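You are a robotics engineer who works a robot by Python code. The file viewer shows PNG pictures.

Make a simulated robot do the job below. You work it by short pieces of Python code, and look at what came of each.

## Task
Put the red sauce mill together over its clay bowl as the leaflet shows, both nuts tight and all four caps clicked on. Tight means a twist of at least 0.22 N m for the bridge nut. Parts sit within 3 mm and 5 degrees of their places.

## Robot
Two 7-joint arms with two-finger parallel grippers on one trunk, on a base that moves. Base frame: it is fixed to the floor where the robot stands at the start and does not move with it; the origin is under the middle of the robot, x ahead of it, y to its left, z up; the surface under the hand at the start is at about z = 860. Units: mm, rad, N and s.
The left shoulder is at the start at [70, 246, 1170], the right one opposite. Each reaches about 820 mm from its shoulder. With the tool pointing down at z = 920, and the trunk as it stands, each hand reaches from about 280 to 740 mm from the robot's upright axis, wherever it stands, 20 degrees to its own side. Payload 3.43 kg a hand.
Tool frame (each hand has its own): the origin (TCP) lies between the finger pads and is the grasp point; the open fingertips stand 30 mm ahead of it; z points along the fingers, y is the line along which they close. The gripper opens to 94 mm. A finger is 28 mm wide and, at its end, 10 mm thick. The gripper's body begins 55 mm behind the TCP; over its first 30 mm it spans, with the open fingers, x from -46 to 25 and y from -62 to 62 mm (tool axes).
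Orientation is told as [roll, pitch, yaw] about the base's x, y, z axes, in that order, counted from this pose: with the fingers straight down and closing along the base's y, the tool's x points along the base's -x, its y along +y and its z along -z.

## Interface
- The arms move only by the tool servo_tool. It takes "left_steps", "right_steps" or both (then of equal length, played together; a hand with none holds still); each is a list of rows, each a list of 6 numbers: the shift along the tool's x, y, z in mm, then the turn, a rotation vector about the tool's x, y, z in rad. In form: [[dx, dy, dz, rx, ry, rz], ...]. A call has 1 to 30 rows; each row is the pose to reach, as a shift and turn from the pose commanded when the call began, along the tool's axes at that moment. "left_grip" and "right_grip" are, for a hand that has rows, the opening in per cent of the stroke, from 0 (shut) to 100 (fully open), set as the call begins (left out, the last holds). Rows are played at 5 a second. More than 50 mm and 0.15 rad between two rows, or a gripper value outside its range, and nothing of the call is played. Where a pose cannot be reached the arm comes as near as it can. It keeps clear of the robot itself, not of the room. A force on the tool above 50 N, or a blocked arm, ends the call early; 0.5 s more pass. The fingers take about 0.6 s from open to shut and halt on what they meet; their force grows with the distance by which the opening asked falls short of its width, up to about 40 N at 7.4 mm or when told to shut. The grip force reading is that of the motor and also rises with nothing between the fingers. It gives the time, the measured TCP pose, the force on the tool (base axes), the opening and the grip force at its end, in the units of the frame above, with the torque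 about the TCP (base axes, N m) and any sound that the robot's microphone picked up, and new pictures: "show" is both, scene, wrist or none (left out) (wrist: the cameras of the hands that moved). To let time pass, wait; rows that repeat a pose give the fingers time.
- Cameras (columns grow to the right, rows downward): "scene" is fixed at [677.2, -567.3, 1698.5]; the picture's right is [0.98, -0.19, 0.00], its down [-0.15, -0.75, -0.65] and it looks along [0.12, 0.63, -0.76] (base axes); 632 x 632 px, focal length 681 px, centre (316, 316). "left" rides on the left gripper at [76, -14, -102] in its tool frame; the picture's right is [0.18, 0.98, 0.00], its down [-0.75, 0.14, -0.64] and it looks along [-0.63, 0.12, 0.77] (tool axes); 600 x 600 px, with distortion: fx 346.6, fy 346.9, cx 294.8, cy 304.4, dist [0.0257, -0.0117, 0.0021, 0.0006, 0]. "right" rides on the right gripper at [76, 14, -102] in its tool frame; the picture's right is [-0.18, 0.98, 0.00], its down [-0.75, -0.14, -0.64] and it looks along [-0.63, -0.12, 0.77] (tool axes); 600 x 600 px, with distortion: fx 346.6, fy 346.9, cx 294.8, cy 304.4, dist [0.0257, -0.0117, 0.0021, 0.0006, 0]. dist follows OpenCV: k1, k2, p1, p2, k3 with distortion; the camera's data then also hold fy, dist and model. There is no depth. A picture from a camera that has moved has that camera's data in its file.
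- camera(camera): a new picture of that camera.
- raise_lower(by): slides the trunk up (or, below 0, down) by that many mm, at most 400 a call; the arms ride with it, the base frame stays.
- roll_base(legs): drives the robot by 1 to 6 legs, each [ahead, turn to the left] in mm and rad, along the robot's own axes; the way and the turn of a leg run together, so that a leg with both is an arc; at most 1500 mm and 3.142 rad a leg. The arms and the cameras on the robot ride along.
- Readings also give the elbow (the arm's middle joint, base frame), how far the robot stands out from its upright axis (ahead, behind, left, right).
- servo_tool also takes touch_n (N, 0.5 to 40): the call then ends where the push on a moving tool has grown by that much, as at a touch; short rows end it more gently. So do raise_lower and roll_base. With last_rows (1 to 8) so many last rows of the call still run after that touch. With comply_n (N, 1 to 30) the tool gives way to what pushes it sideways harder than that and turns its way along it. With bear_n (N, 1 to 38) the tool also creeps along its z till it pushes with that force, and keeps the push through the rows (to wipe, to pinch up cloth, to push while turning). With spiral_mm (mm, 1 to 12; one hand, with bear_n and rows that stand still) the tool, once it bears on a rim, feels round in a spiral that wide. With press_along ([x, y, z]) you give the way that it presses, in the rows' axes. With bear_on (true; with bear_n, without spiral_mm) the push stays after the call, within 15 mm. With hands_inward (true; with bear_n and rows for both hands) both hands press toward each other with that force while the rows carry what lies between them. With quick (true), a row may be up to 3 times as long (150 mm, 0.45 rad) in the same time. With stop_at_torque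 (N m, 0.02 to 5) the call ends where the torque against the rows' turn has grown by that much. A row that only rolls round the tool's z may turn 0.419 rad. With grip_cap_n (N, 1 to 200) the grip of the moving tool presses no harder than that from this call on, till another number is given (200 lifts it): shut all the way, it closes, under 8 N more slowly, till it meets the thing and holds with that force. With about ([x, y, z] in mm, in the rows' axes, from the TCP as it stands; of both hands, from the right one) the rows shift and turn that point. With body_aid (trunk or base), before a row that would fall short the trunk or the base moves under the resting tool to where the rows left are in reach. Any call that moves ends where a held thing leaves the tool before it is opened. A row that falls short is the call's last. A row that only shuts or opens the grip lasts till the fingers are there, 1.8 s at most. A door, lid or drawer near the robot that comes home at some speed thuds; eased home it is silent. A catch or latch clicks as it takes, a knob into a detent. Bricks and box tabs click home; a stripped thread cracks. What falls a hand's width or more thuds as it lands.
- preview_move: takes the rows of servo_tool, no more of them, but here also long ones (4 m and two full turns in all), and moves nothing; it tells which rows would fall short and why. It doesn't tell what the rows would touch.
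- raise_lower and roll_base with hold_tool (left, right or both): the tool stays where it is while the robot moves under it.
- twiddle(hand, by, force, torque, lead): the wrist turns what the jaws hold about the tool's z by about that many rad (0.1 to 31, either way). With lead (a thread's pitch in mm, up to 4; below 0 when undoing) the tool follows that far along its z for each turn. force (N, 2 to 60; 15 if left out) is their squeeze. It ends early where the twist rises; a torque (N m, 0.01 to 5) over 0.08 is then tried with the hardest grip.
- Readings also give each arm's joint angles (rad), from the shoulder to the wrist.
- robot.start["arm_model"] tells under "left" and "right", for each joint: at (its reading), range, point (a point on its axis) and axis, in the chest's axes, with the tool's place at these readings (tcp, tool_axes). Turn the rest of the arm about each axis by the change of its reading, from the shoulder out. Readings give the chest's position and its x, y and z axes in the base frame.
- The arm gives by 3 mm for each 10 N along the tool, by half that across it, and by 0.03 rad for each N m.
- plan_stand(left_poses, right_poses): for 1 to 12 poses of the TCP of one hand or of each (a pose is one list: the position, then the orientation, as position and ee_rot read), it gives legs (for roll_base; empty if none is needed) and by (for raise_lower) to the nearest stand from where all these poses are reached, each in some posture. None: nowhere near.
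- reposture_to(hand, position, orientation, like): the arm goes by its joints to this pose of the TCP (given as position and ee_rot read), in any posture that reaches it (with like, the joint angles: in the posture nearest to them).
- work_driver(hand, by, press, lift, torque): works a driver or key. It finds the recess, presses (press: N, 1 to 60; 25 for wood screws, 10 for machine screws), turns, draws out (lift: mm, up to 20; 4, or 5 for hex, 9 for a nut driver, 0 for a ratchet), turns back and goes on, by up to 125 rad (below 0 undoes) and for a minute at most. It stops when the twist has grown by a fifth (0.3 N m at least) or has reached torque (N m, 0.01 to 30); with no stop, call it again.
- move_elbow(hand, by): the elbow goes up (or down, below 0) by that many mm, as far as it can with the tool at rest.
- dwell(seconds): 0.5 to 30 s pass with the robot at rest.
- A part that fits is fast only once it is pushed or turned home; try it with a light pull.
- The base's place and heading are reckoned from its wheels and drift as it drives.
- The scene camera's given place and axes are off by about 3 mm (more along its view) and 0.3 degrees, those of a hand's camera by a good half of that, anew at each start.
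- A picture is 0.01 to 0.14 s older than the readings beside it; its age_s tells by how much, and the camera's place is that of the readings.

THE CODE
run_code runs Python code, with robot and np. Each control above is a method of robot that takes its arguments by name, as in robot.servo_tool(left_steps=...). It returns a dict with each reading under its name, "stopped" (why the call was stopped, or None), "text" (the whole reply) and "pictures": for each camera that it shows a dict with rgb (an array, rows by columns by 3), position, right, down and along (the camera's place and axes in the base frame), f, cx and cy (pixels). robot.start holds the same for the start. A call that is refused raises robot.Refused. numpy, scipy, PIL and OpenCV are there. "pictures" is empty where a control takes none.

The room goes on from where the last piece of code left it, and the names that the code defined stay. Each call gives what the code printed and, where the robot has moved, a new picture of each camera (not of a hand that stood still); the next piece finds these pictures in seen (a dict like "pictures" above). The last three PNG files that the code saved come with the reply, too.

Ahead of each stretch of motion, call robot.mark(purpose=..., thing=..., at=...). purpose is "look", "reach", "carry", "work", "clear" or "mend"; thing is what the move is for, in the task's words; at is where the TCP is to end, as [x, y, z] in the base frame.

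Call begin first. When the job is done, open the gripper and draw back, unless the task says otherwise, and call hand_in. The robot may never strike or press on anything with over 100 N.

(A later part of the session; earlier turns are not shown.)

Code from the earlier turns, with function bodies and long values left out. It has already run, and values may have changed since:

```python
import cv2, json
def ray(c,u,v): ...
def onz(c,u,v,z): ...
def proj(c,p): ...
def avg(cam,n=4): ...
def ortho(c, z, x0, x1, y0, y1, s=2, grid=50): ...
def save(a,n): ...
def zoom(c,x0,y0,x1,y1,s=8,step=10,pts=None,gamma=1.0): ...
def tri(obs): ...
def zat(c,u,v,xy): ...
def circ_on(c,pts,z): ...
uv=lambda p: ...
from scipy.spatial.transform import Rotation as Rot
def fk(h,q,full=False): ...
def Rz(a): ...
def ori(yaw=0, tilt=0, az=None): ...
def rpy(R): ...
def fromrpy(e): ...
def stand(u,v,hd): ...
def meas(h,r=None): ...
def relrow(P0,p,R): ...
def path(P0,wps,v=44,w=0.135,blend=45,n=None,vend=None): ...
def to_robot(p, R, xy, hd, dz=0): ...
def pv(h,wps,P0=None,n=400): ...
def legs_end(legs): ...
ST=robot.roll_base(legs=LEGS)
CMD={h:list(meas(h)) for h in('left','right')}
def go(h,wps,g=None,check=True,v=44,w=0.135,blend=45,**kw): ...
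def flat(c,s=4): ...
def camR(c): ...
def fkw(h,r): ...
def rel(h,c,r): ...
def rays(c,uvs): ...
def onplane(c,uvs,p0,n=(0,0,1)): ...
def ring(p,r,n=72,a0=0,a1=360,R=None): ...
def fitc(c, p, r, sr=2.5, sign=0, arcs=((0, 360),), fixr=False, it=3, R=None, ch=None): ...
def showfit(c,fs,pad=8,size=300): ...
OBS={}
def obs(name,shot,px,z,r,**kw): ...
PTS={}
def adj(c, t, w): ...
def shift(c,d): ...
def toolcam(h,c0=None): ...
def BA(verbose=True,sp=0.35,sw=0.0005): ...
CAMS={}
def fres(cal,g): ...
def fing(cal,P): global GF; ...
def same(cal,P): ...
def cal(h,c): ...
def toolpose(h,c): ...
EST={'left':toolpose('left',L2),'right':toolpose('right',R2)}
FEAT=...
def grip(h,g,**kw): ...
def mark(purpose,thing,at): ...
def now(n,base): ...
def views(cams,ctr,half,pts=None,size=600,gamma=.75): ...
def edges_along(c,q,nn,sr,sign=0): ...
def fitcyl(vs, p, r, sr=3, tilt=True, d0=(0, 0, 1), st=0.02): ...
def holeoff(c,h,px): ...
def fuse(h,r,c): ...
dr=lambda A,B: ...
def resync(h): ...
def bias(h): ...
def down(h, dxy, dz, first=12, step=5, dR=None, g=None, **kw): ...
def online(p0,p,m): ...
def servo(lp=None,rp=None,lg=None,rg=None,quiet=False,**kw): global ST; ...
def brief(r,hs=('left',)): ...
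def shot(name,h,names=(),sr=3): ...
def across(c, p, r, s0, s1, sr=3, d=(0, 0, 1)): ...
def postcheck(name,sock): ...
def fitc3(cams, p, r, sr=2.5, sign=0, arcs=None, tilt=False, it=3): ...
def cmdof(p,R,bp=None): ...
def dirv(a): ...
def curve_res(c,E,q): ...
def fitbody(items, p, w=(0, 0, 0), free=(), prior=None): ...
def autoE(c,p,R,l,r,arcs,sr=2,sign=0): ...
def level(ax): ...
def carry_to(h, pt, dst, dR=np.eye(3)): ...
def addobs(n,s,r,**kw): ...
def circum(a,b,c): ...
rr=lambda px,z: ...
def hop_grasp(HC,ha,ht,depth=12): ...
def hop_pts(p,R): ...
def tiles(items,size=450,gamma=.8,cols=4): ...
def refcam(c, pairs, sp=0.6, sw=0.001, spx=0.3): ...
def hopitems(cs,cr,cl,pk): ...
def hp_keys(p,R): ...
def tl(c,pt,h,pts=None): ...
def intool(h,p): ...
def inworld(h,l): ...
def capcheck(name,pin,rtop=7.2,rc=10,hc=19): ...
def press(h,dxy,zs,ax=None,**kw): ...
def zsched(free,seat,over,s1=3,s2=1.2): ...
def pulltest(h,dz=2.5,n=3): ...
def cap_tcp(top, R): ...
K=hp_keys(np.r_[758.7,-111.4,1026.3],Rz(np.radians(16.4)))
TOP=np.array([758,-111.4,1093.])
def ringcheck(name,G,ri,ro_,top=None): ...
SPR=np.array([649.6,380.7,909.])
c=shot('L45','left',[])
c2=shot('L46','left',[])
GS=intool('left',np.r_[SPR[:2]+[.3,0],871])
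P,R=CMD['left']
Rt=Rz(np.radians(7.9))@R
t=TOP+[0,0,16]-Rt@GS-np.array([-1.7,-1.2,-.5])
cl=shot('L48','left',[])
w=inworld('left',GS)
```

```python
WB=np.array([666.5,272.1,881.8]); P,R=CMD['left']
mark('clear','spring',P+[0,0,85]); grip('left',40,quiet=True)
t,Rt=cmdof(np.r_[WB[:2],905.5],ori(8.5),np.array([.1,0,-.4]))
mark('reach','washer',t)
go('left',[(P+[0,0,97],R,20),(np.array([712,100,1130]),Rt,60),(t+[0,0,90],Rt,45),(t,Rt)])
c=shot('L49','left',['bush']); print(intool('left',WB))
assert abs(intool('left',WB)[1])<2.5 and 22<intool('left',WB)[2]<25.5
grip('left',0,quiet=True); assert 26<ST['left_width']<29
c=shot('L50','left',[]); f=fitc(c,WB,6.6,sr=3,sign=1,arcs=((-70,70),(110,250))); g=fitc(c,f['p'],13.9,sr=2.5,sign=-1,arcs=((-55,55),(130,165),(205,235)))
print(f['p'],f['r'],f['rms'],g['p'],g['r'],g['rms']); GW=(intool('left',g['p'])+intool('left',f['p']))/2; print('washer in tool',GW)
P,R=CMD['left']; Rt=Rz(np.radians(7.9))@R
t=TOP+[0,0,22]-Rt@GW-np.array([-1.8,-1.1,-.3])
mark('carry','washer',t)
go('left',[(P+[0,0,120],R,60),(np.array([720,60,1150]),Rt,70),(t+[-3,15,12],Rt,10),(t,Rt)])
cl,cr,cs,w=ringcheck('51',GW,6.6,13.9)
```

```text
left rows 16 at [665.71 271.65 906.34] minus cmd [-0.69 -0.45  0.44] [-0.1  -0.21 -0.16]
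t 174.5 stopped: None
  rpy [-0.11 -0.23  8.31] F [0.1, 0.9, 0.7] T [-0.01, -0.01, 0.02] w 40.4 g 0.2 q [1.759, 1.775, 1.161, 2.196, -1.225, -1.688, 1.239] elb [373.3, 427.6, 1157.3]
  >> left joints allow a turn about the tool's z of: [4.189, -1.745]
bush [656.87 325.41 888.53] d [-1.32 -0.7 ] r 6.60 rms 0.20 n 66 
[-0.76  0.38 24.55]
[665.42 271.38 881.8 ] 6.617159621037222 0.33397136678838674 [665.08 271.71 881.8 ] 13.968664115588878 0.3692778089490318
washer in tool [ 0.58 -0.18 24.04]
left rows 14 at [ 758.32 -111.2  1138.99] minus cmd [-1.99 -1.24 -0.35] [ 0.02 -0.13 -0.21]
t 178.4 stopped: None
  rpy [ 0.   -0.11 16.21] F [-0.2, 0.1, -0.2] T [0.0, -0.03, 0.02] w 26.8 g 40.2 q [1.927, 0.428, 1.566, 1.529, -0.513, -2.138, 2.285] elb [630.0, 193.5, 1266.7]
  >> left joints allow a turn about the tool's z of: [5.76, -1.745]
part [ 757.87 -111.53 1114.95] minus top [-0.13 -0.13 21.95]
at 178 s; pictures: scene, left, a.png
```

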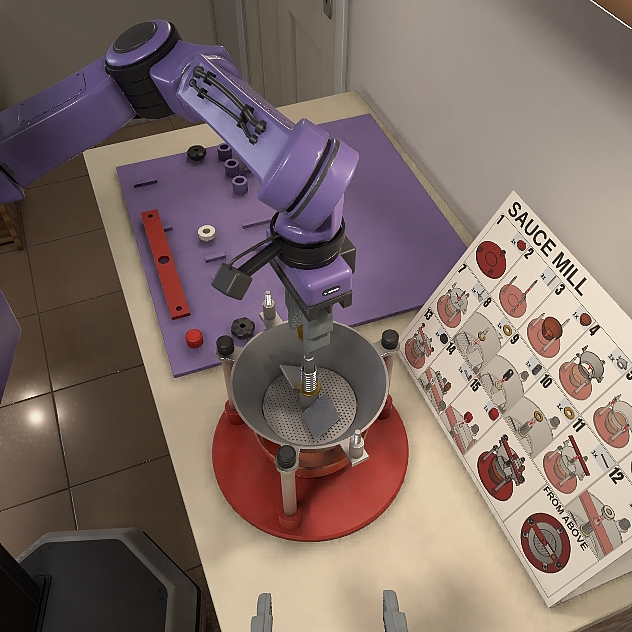

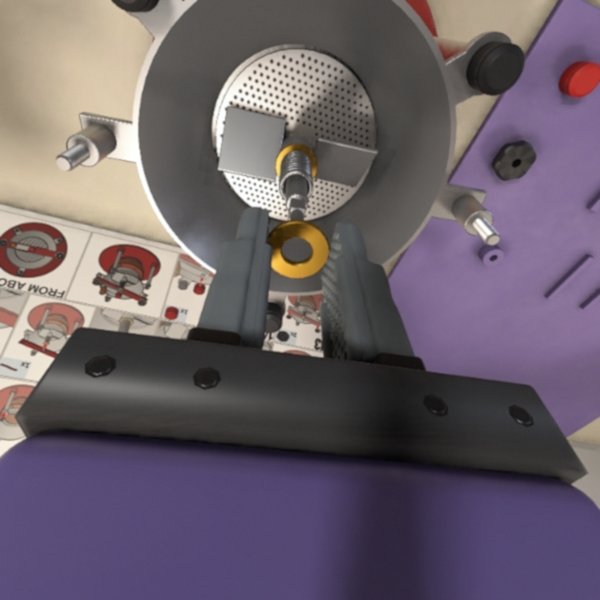

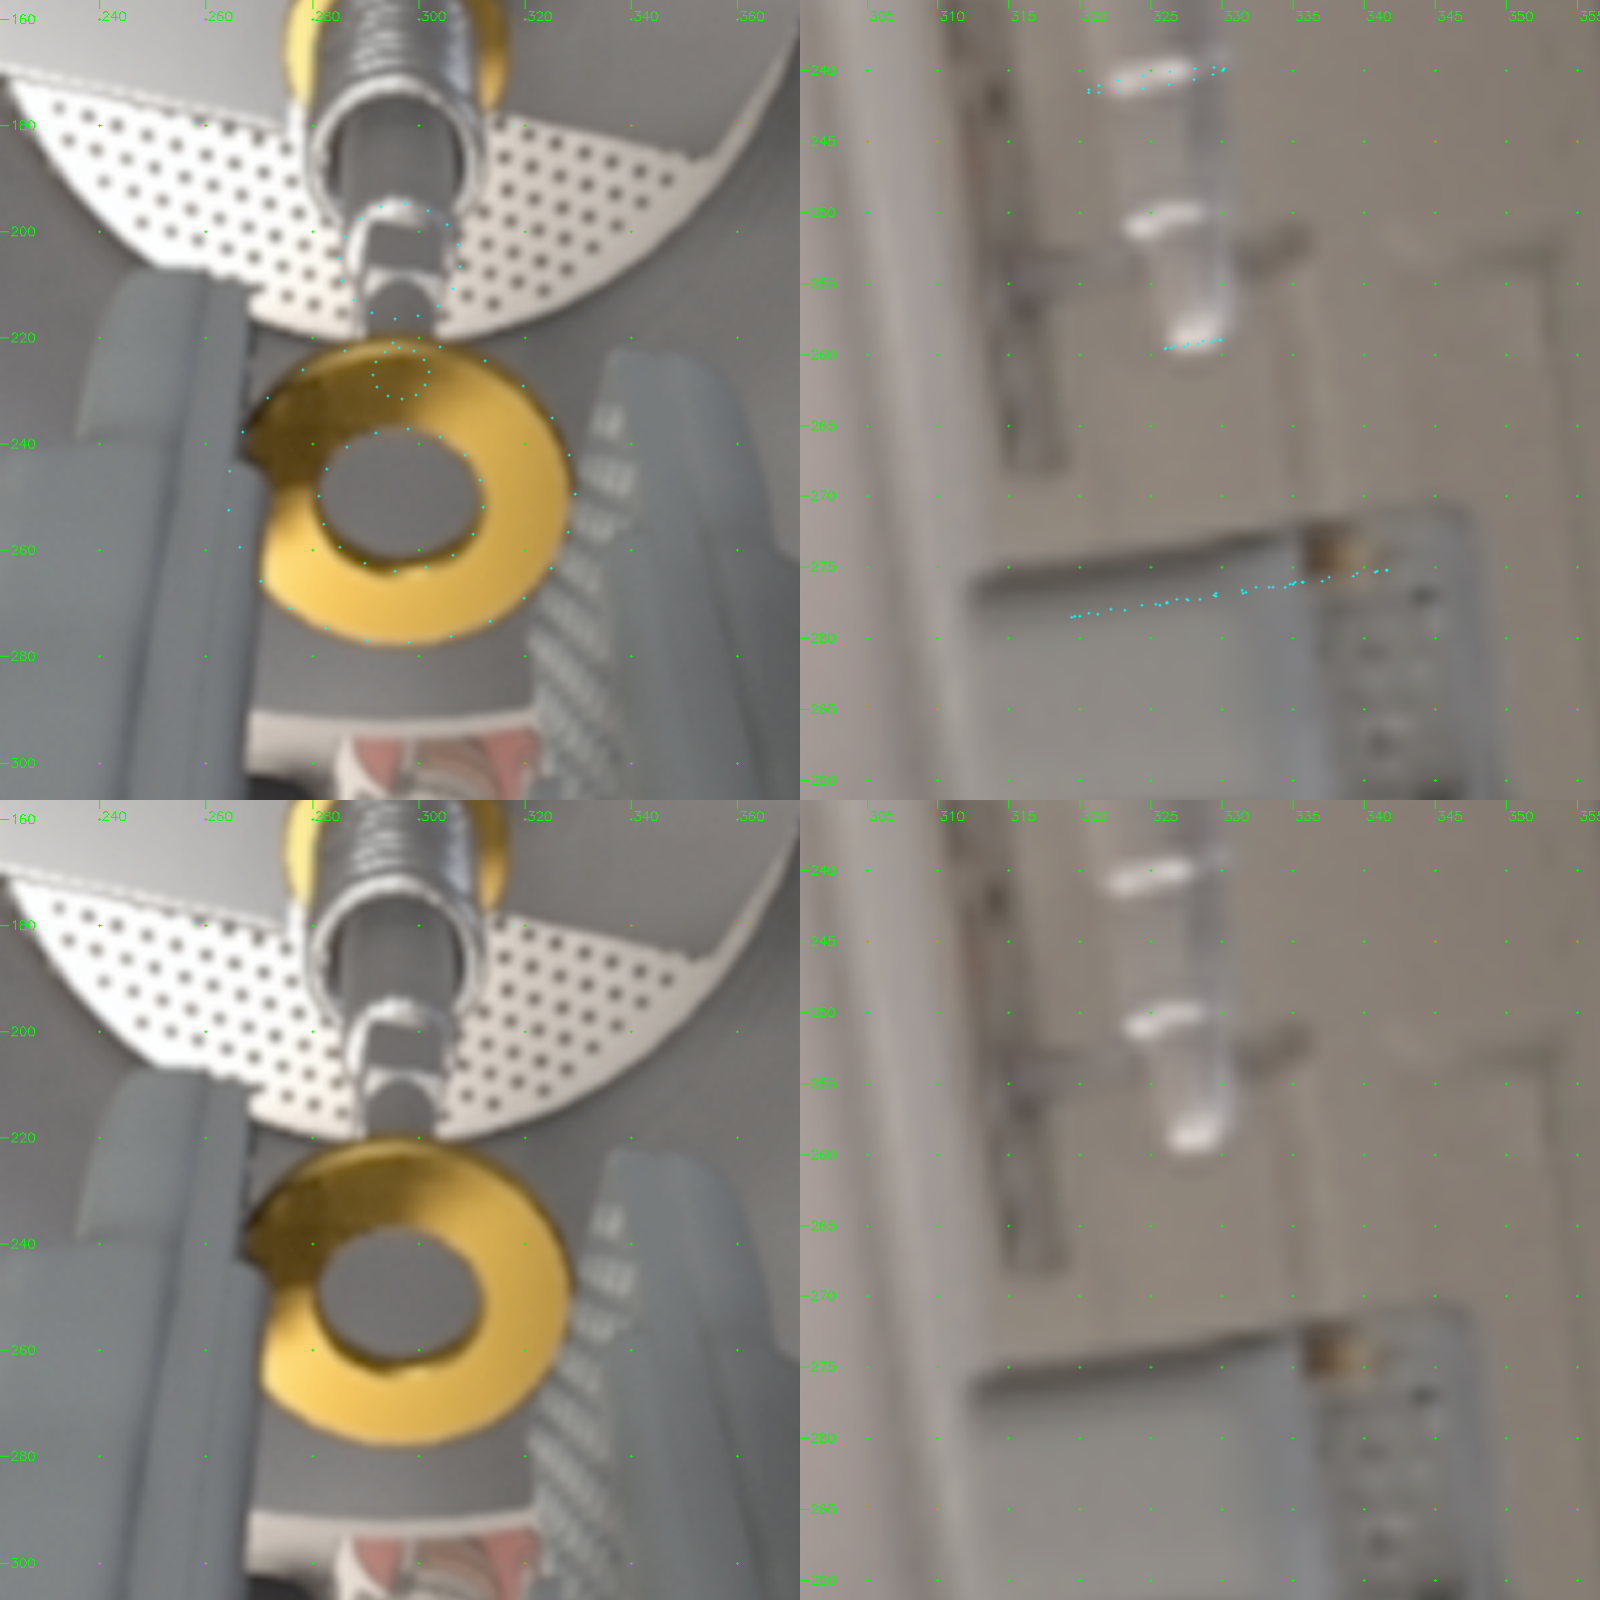

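```python
mark('carry','washer',[758,-111.4,1076])
press('left',[-.6,-.3],[8,16,24,32,38,42,46,51,56,60,62.5],touch_n=3)
cl=shot('L52','left',[]); w=inworld('left',GW); print(w)
save(zoom(cl,200,150,400,370,4,10,None,.7),'a.png')
FITS=[]
PTS['br2']=np.array([565.5,385,881.]); PTS['brc']=(PTS['br1']+PTS['br2'])/2; FEAT['brc']=(10.3,1)
print(PTS['br1'])
for n,s,r in(('br2','L0',4.7),('br2','L46',4.7),('brc','L40',10.3),('brc','L0',10.3),('br1','L26',4.7),('brc','L49',10.3)):
    try: addobs(n,s,r,sign=1,sr=4,arcs=((-80,80),) if 0 else ((0,360),))
    except Exception as e: print(n,s,'not seen')
save(showfit(None,FITS),'b.png')
```

```text
left rows 11 at [ 758.5  -110.19 1076.36] minus cmd [-1.21  0.07 -0.48] [ 0.04 -0.2  -0.21]
t 181.6 stopped: None
  rpy [ 0.   -0.23 16.21] F [0.0, 0.2, -0.6] T [-0.01, 0.0, -0.02] w 26.8 g 39.8 q [1.798, 0.461, 1.559, 1.616, -0.691, -2.026, 2.258] elb [639.4, 199.5, 1235.2]
  >> left joints allow a turn about the tool's z of: [5.76, -1.92]
[ 758.07 -110.51 1052.32]
[598.1  163.8  879.54]
br2 L0 [1.8  0.45 0.  ] r 4.37 rms 0.10
br2 L46 [-1.68 -0.06  0.  ] r 5.25 rms 0.19
brc L40 [-0.43  0.75  0.  ] r 10.34 rms 0.61
brc L0 [ 0.88 -0.83  0.  ] r 9.32 rms 0.08
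br1 L26 [ 0.36 -1.12  0.  ] r 4.74 rms 0.05
brc L49 [0.8  0.51 0.  ] r 9.83 rms 0.46
at 182 s; pictures: scene, left, a.png, b.png
```

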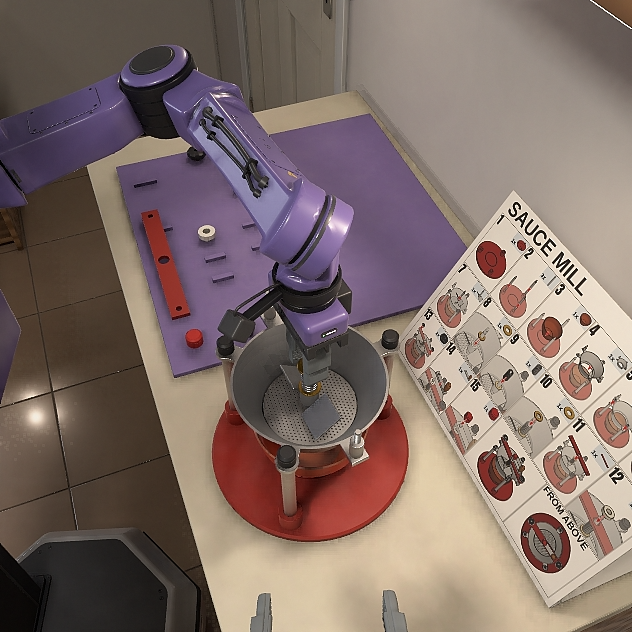

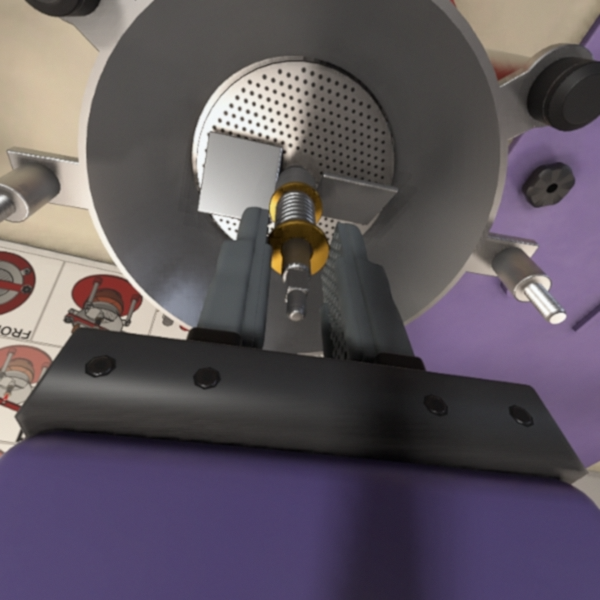

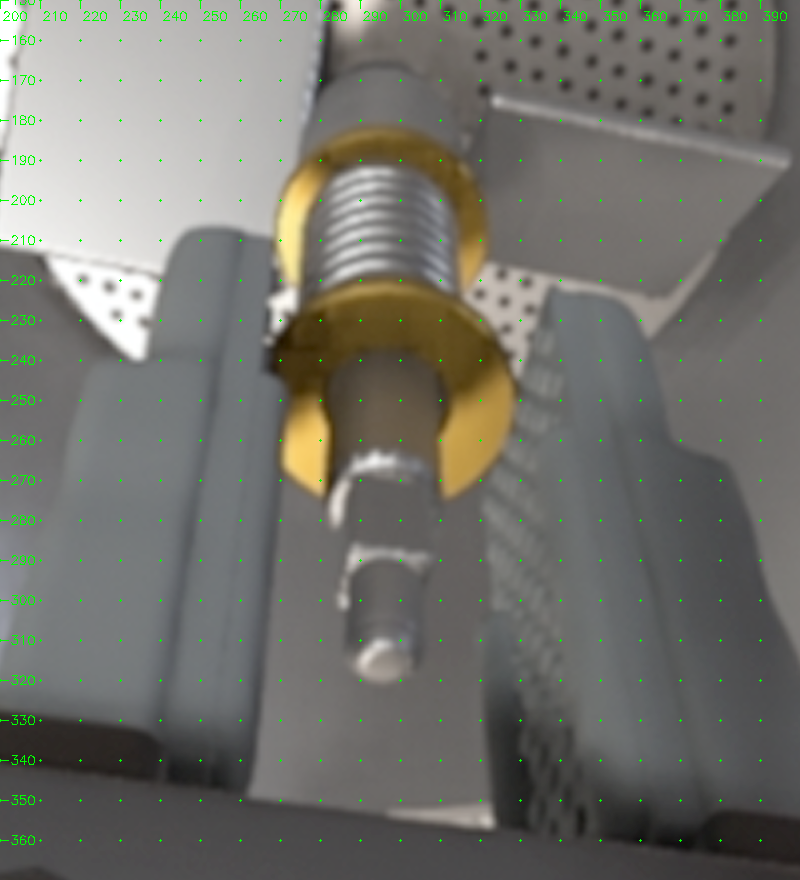

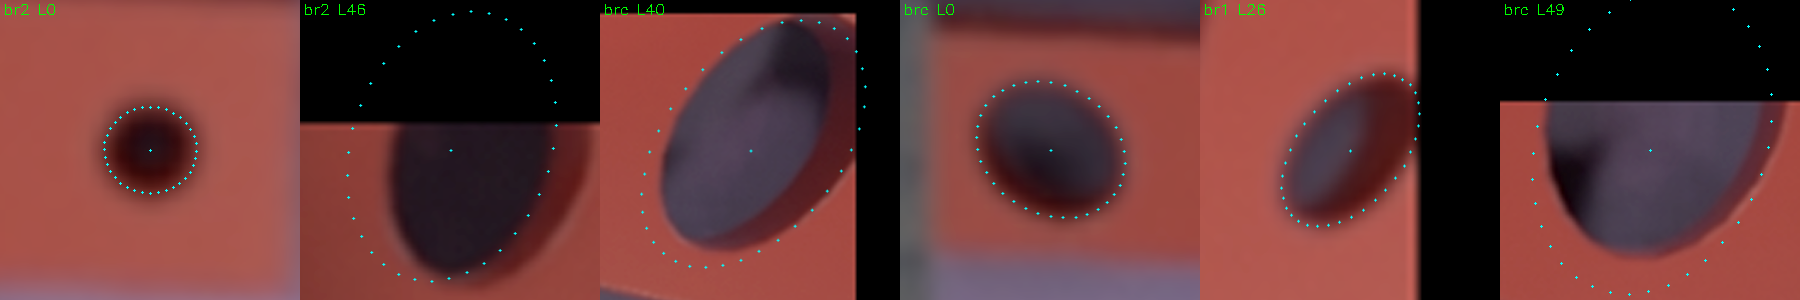

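```python
for k in(('br2','L46'),('brc','L40'),('brc','L49')): del OBS[k]
cs=now('scene','S'); c40,c46,c49=CAMS['L40'],CAMS['L46'],CAMS['L49']
save(np.hstack([zoom(cs,135,200,200,325,8,5,None,.7),np.vstack([zoom(c46,270,0,480,110,4.5,10,None,.7),zoom(c40,390,0,600,112.5,4.5,10,None,.7)[:505]])]),'a.png')
save(np.hstack([zoom(CAMS['R3'],400,95,455,180,10,5,None,.7),zoom(CAMS['L0'],80,180,320,240,4.5,10,None,.7).repeat(1,0) if 0 else cv2.copyMakeBorder(zoom(CAMS['L0'],80,170,320,250,5,10,None,.7),0,450,0,0,0)]),'b.png')
```

```text
at 182 s; pictures: a.png, b.png
```

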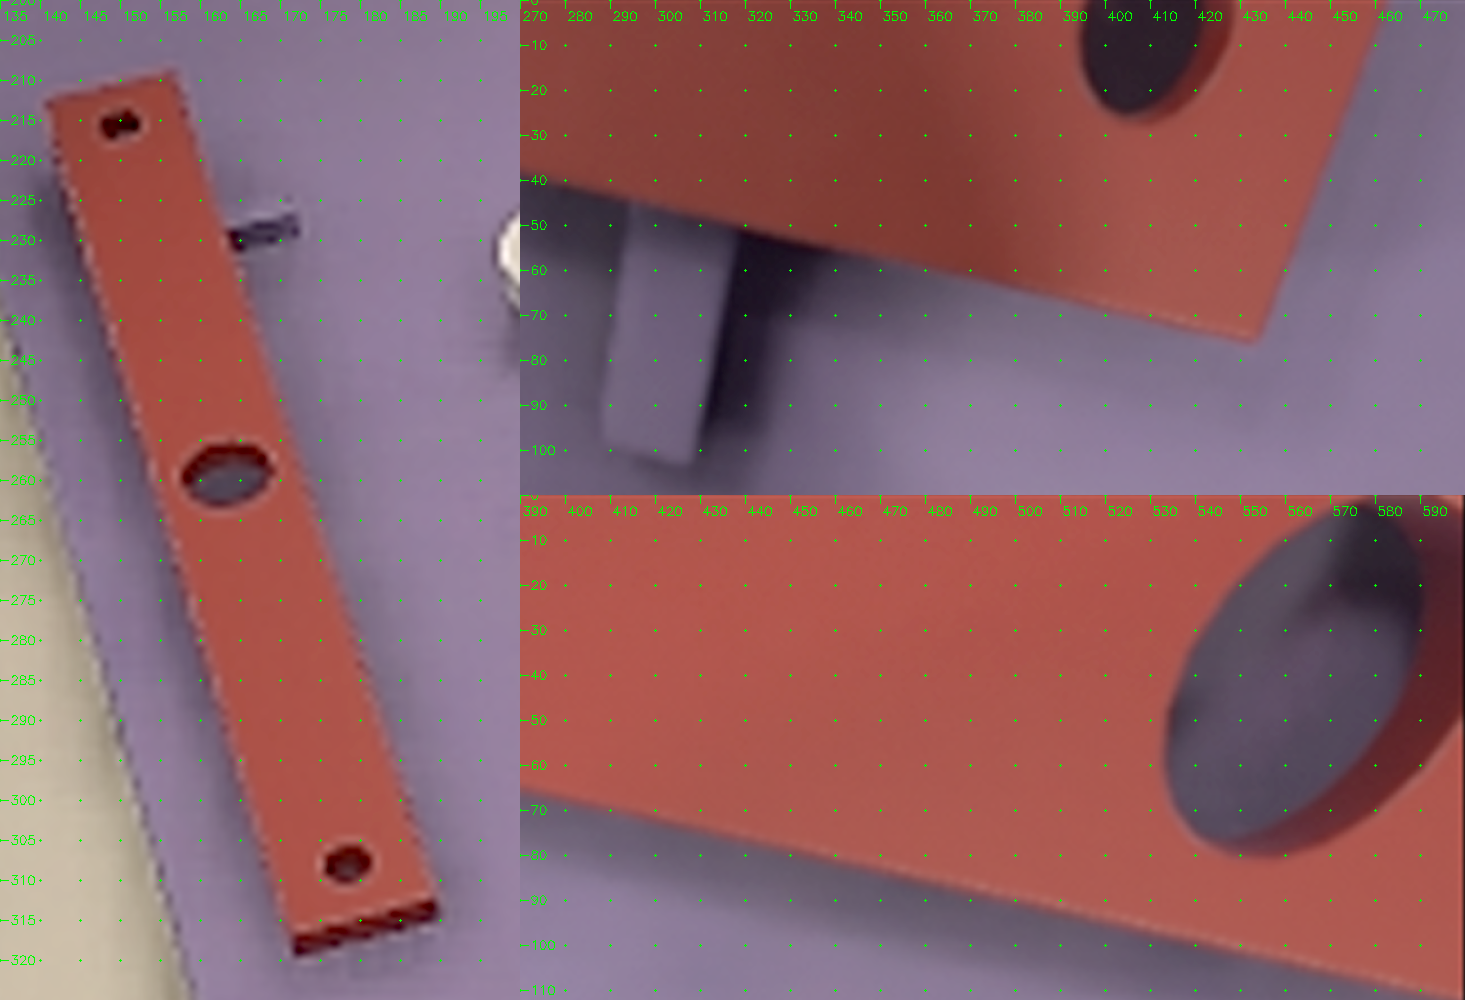

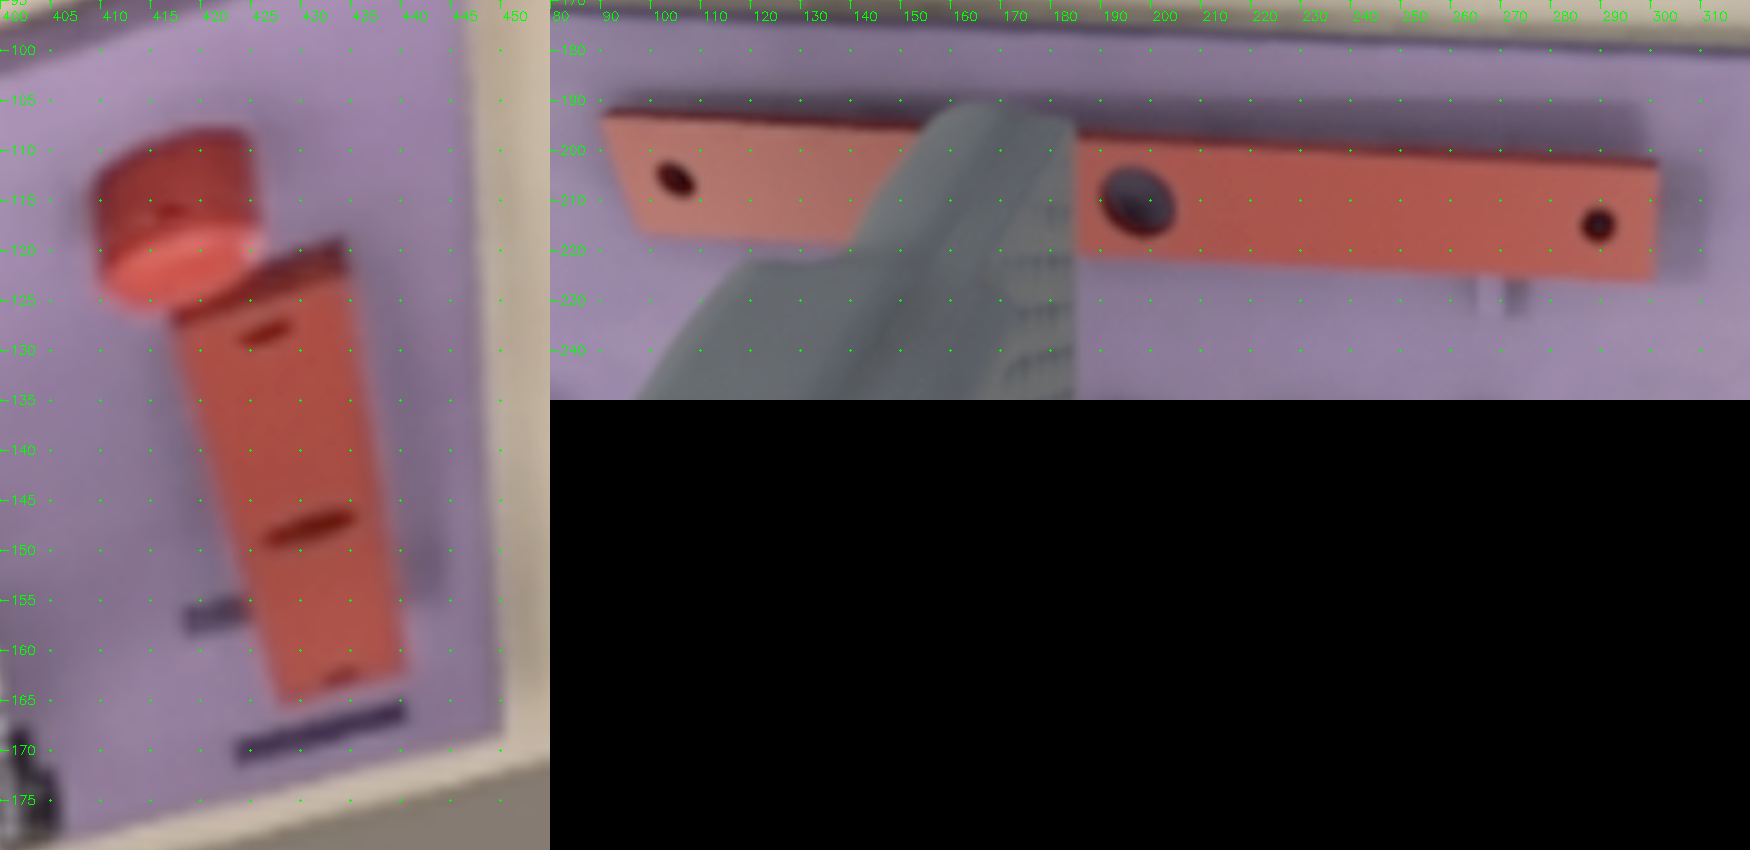

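```python
OBS[('br2','S')]=np.array([150,215.6]); OBS[('brc','S')]=np.array([163.4,259.4]); OBS[('br2','R3')]=np.array([434,162.6]); OBS[('brc','R3')]=np.array([430.8,147.9]); OBS[('br1','R3')]=np.array([426.5,128.2])
OBS[('br2','L46')]=np.array([411.3,2.0]); del OBS[('br2','L46')]
BA(False,sp=.6,sw=.001)
for n in('br1','brc','br2','bush','nut1','nut2'): print(n,PTS[n],{s_:tuple(map(float,np.round(proj(CAMS[s_],PTS[n])-OBS[(m,s_)],1))) for m,s_ in OBS if m==n})
d=PTS['br2']-PTS['br1']; print(np.linalg.norm(d),np.degrees(np.arctan2(d[1],d[0])),np.degrees(np.arcsin(d[2]/np.linalg.norm(d))))
ex=d/np.linalg.norm(d); ey=np.cross([0,0,1],ex); ey/=np.linalg.norm(ey); ez=np.cross(ex,ey); RB0=np.stack([ex,ey,ez],1); bc0=(PTS['br1']+PTS['br2'])/2
loc=lambda c,px:(onplane(CAMS[c],px,bc0,ez)-bc0)@RB0
print(loc('L46',[(433.5,76),(270,38.5),(460,8),(408,27.5)]),loc('L40',[(390,65.5),(590,111)]),loc('S',[(140.7,212.5),(157,208.7),(171.5,317),(189.7,312.4)]),sep='\n')
```

```text
cost 41.9 n 84
scene [ 1.01  3.87 -5.55  0.5  -0.04  1.19] sd [1.34 1.54 1.34 1.31 1.28 1.27]
left [-1.32 -0.1  -1.8  -4.16  3.31 -2.54] sd [0.22 0.39 0.57 1.29 1.06 0.76]
right [-0.24  0.77  0.53 -0.74 -2.67 -0.48] sd [0.21 0.36 0.58 1.06 1.06 0.98]
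drift [-0.35 -0.68 -2.43] sd [0.65 0.81 1.17]
br1 [598.01 163.75 879.21] {'S': (0.0, 0.2), 'L0': (0.0, 0.0), 'R0': (-0.0, -0.0), 'L26': (0.0, -0.0), 'R3': (-0.1, 0.1)}
brc [580.73 274.3  883.74] {'L0': (-0.0, 0.0), 'S': (-0.0, -0.0), 'R3': (-0.0, -0.1)}
br2 [563.65 384.96 888.31] {'L0': (0.0, 0.0), 'S': (-0.0, 0.1), 'R3': (0.0, 0.0)}
bush [657.98 326.16 888.34] {'S': (0.0, 0.0), 'L0': (0.0, -0.1), 'L46': (-0.0, -0.0), 'L49': (-0.0, 0.1)}
nut1 [693.13  99.3  890.3 ] {'S': (0.1, 0.1), 'R0': (0.0, -0.1), 'L1': (-0.1, 0.0), 'L8': (0.1, 0.1)}
nut2 [660.1  559.88 890.33] {'L2': (-0.0, -0.1), 'S': (0.3, 0.4), 'L3': (0.1, 0.0), 'L5': (0.0, 0.0), 'L7': (0.0, -0.0), 'L21': (-0.1, 0.0)}
224.04694909810038 98.83074235222395 2.329036831517937
[[125.73 -14.94  -0.  ]
 [ 73.08 -15.1   -0.  ]
 [125.99   1.81  -0.  ]
 [113.15  -5.02   0.  ]]
[[-49.65 -14.48  -0.  ]
 [ 17.91 -14.44  -0.  ]]
[[ 125.51   14.03   -0.  ]
 [ 125.65  -15.45   -0.  ]
 [-125.9    14.38   -0.  ]
 [-126.39  -14.8    -0.  ]]
at 182 s; pictures: none, as the robot has not moved
```

```python
Rg=np.stack([ex,-ey,-ez],1); Tg=bc0+22.3*ez
P,R=CMD['left']; t,Rt=cmdof(Tg,Rg,np.array([0,-.3,0]))
wps=[(P+[0,0,72],R,20),(np.array([700,90,1125]),ori(-15),60),(np.array([610,265,1010]),ori(-70),50),(t+[0,0,50],Rt,25),(t+[0,0,14],Rt)]
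Rp_=ori(16.4-90)
print(pv('left',path(CMD['left'],wps)))
print(pv('left',[(x[0],x[1]) for x in wps]+[(t,Rt),(t+[20,0,100],Rt),(np.array([700,150,1150]),Rp_),(np.array([758,-111,1150]),Rp_),(np.array([758,-111,1080]),Rp_)]))
mark('clear','washer',P+[0,0,70]); grip('left',44,quiet=True)
mark('reach','bridge',t)
go('left',wps)
cl=shot('L53','left',[]); cr=shot('R53','right',[]); cs=now('scene','S')
f=fitc(cl,bc0,10,sr=4,R=RB0,ch=[1,-.5,-.5],arcs=((100,260),)); print(f['p']-bc0,f['r'],f['rms'])
def br_pts(p,R): return np.vstack([ring(p,10,24,R=R),ring(p+R@[112,0,0],4.75,12,R=R),ring(p-R@[112,0,0],4.75,12,R=R)]+[[p+R@[x,y,0] for x in np.linspace(-126,126,43)] for y in(15,-15)])
save(np.hstack([zoom(cl,180,0,420,370,2.4,20,proj(cl,br_pts(bc0,RB0)),.8)[:880],views([cr],TOP-[0,0,45],60,None,880)]),'a.png')
```

```text
every row is in reach
every row is in reach
left rows 18 at [580.67 273.43 919.  ] minus cmd [-0.29 -0.34 -1.03] [-0.02 -0.07 -0.04]
t 186.2 stopped: None
  rpy [  0.06   2.35 -81.19] F [0.7, -0.2, 0.4] T [0.03, 0.02, -0.02] w 43.6 g 0.0 q [1.688, 2.087, 1.218, 2.482, -1.276, -1.798, -0.298] elb [284.9, 418.2, 1151.4]
  >> left joints allow a turn about the tool's z of: [2.793, -3.316]
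[0.18 0.41 0.02] 9.288923172107106 0.19351321086085452
at 186 s; pictures: scene, left, a.png
```

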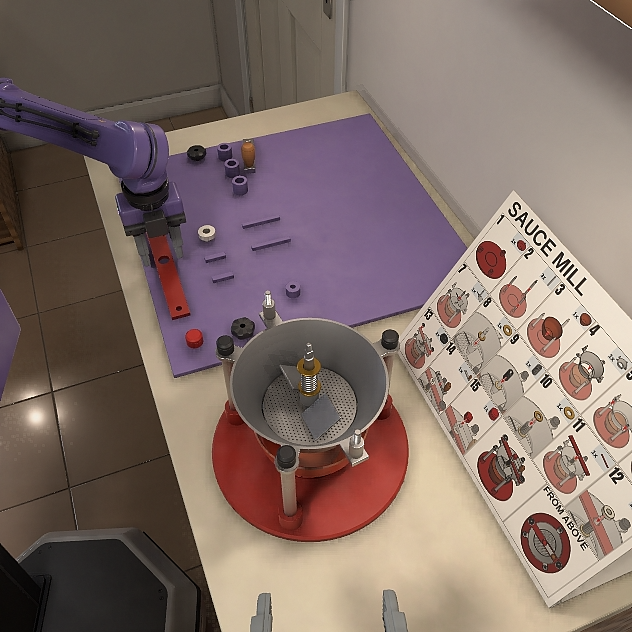

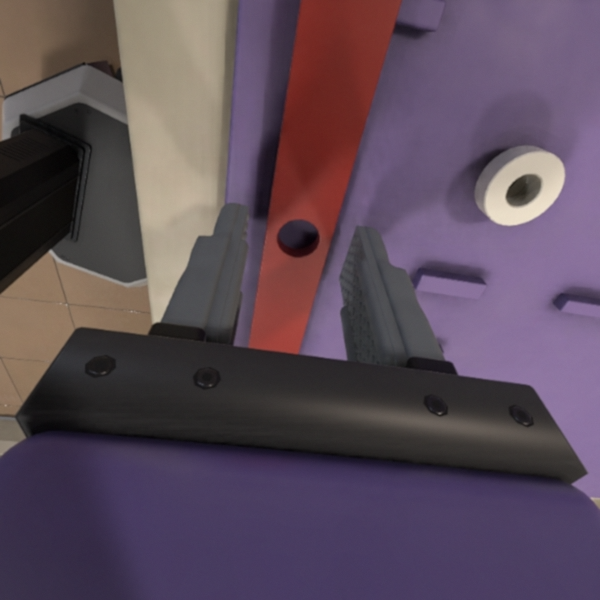

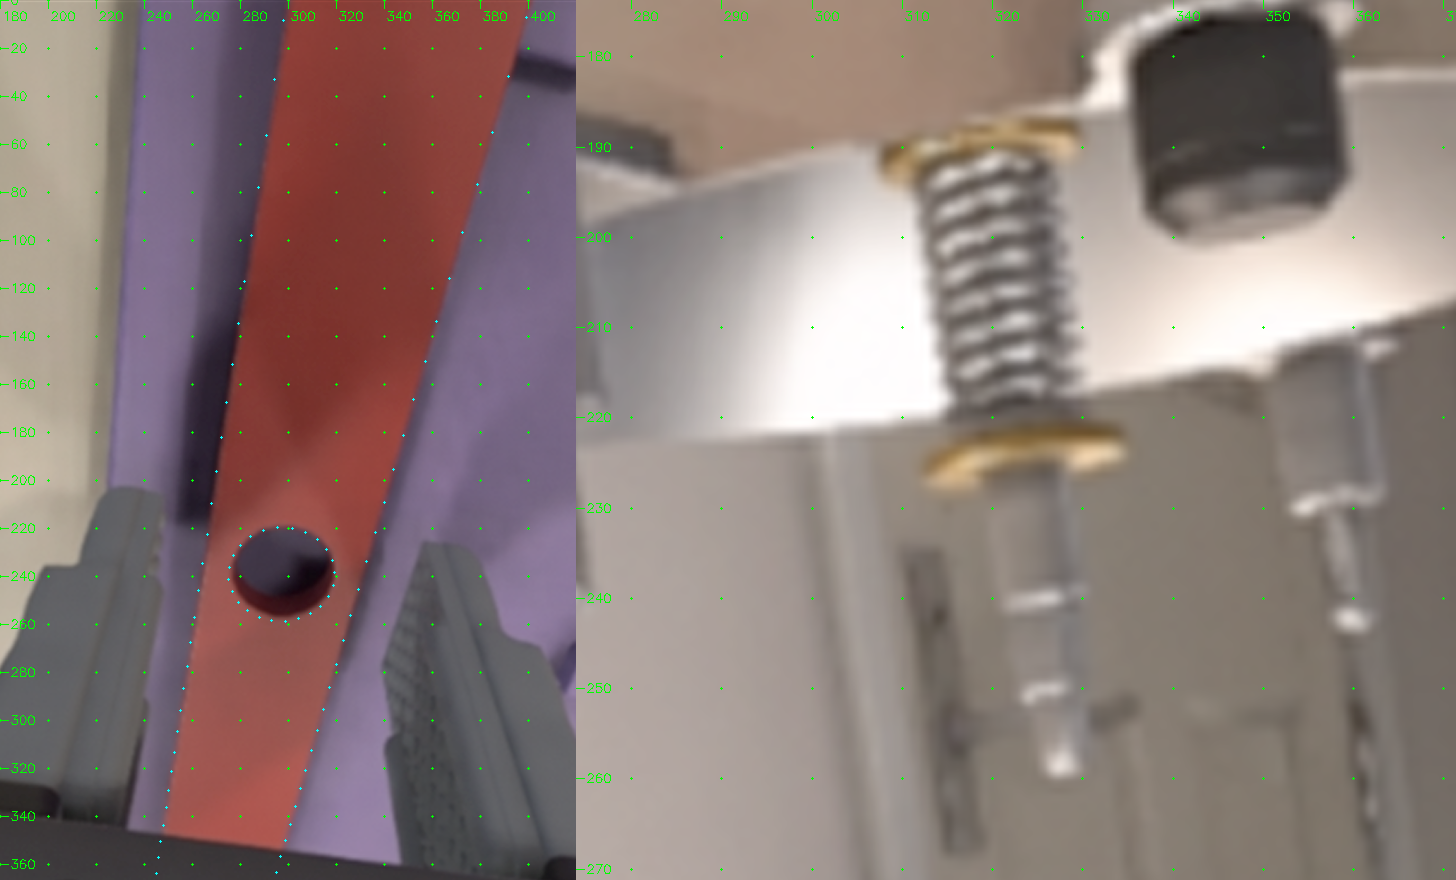

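```python
P,R=CMD['left']; dz=EST['left'][0][2]-(bc0[2]+23.0)
servo(lp=[(P-[0,0,dz*.6]+[.1,.5,0],R),(P-[0,0,dz]+[.1,.5,0],R)],quiet=True)
grip('left',0)
c=shot('L54','left',[]); f=fitc(c,bc0,9.3,sr=3,R=RB0,ch=[1,-.5,-.5],arcs=((-70,70),(120,240))); print(f['p']-bc0,f['r'],f['rms']); GB=intool('left',f['p']); print('hole in tool',GB)
assert 26<ST['left_width']<31
P,R=CMD['left']; Rt=ori(16.4-90); bR=bias('left')[1]
t=np.r_[758.3,-111.4,1093+8+12]-Rt@GB-np.array([-1.5,-.7,-.3])
mark('carry','bridge',t)
go('left',[(P+[5,0,70],R,35),(np.array([680,200,1120]),Rt,70),(t+[-5,40,18],Rt,22),(t,Rt)],v=40)
cl=shot('L55','left',[]); cr=shot('R55','right',[]); cs=now('scene','S')
b=inworld('left',GB); Rb_=EST['left'][1]@np.diag([1,-1,-1]); print(b,np.degrees(Rot.from_matrix(Rb_).as_euler('xyz')))
pts=np.vstack([br_pts(b,Rb_),K['sR'],K['sL'],TOP])
save(np.hstack([views([cr],b,110,pts,900),views([cs],b-[0,0,20],135,pts,900)]),'a.png')
save(zoom(cl,180,0,420,370,3,20,proj(cl,pts),.8),'b.png')
```

```text
left rows 1 at [581.36 274.78 906.85] minus cmd [ 0.3   0.51 -0.94] [-0.02 -0.05 -0.02]
t 187.8 stopped: None
  rpy [  0.06   2.35 -81.19] F [0.2, 0.1, -0.4] T [-0.01, -0.03, 0.06] w 29.6 g 40.0 q [1.684, 2.079, 1.176, 2.466, -1.328, -1.754, -0.316] elb [286.0, 417.1, 1148.7]
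  >> left joints allow a turn about the tool's z of: [2.793, -3.316]
[0.2  1.33 0.05] 9.593945633305534 0.18349946511938636
hole in tool [ 0.03 -0.21 23.06]
left rows 16 at [ 759.28 -109.89 1137.04] minus cmd [-0.73  0.78  0.68] [-0.03 -0.26 -0.45]
t 191.6 stopped: None
  rpy [  0.29  -0.17 -74.03] F [0.7, -0.5, -1.3] T [0.02, -0.02, -0.03] w 29.6 g 40.0 q [1.758, 0.417, 1.773, 1.539, -0.534, -2.346, 0.88] elb [643.2, 190.3, 1229.8]
  >> left joints allow a turn about the tool's z of: [4.189, -3.316]
[ 759.17 -109.93 1113.98] [ -0.24   0.1  105.95]
at 192 s; pictures: scene, left, a.png, b.png
```

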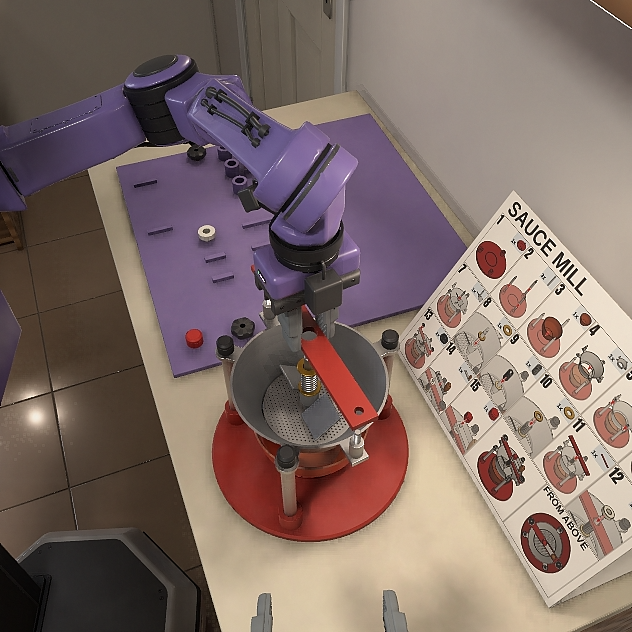

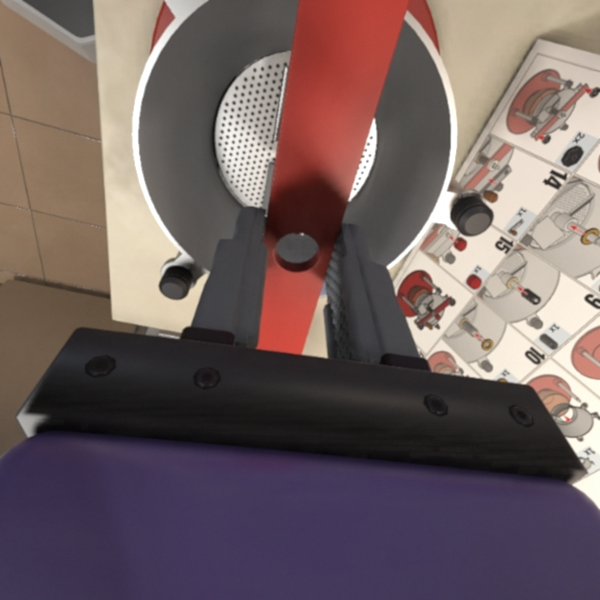

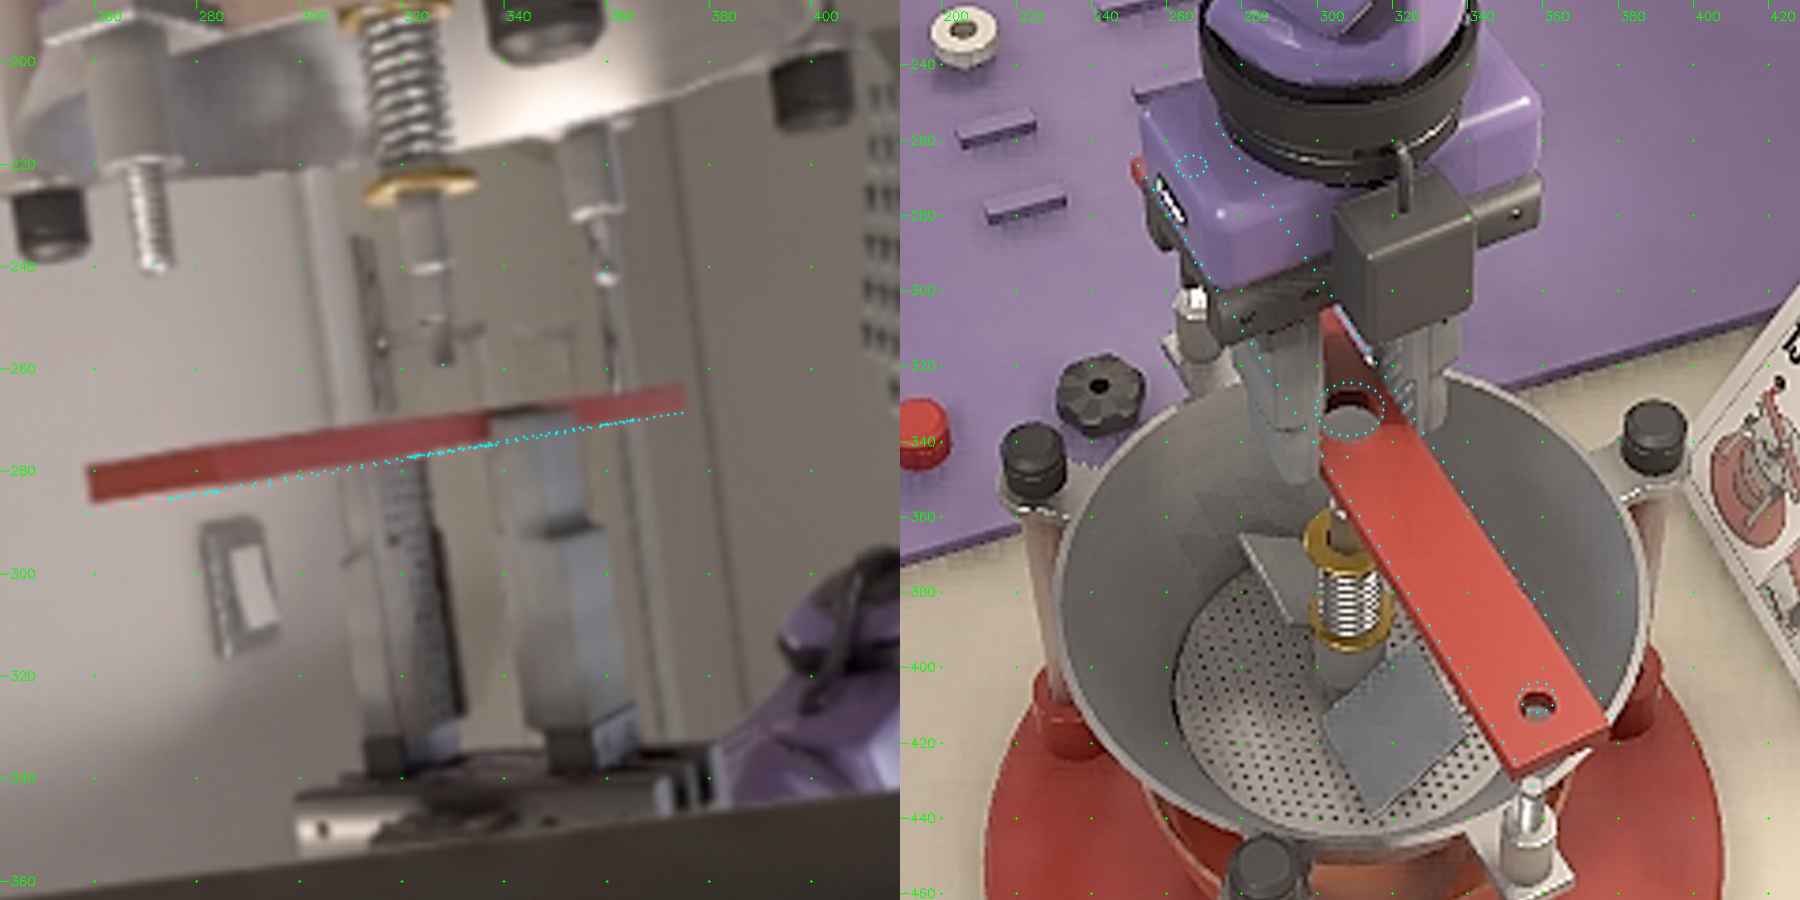

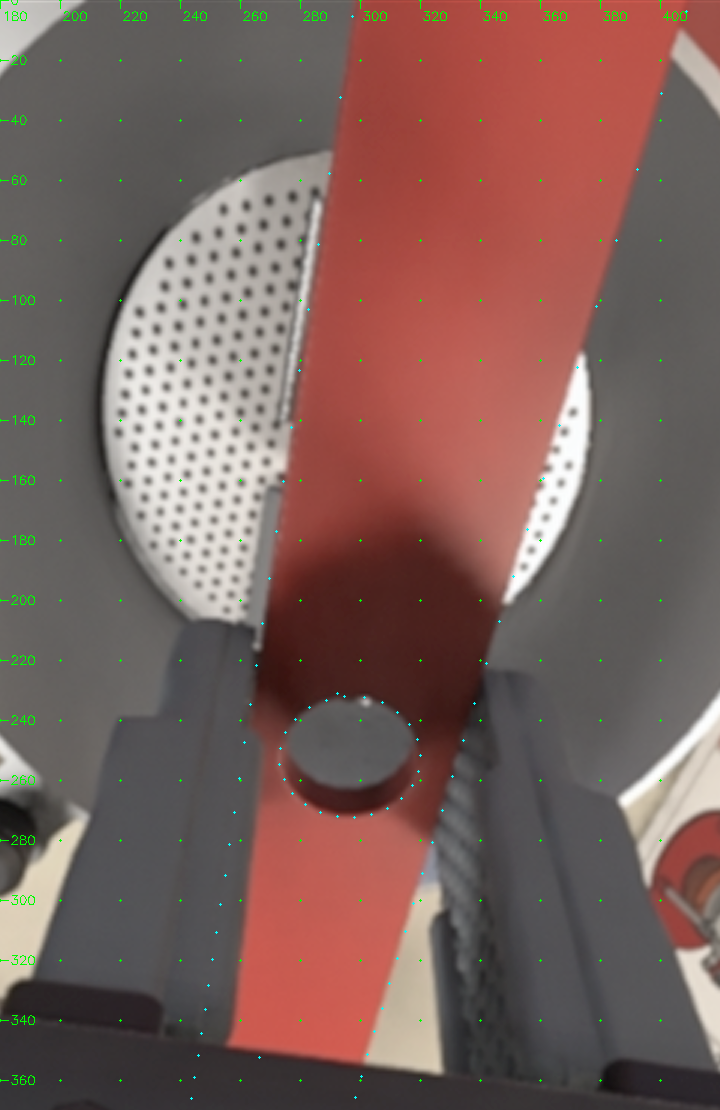

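```python
cl=CAMS['L55']; cr=CAMS['R55']; cs=now('scene','S')
pb=inworld('left',GB); Rb=Rz(np.radians(105.95))
pts=np.vstack([br_pts(pb,Rb),ring(K['sR'],4,12),ring(K['sL'],4,12),ring(TOP,2.5,12)])
save(np.hstack([cl['rgb'],cr['rgb'],cs['rgb'][:600]]),'a.png')
save(views([cl,cr,cs],np.array([758,-111,1085.]),135,pts,640,.7),'b.png')
```

```text
at 192 s; pictures: a.png, b.png
```

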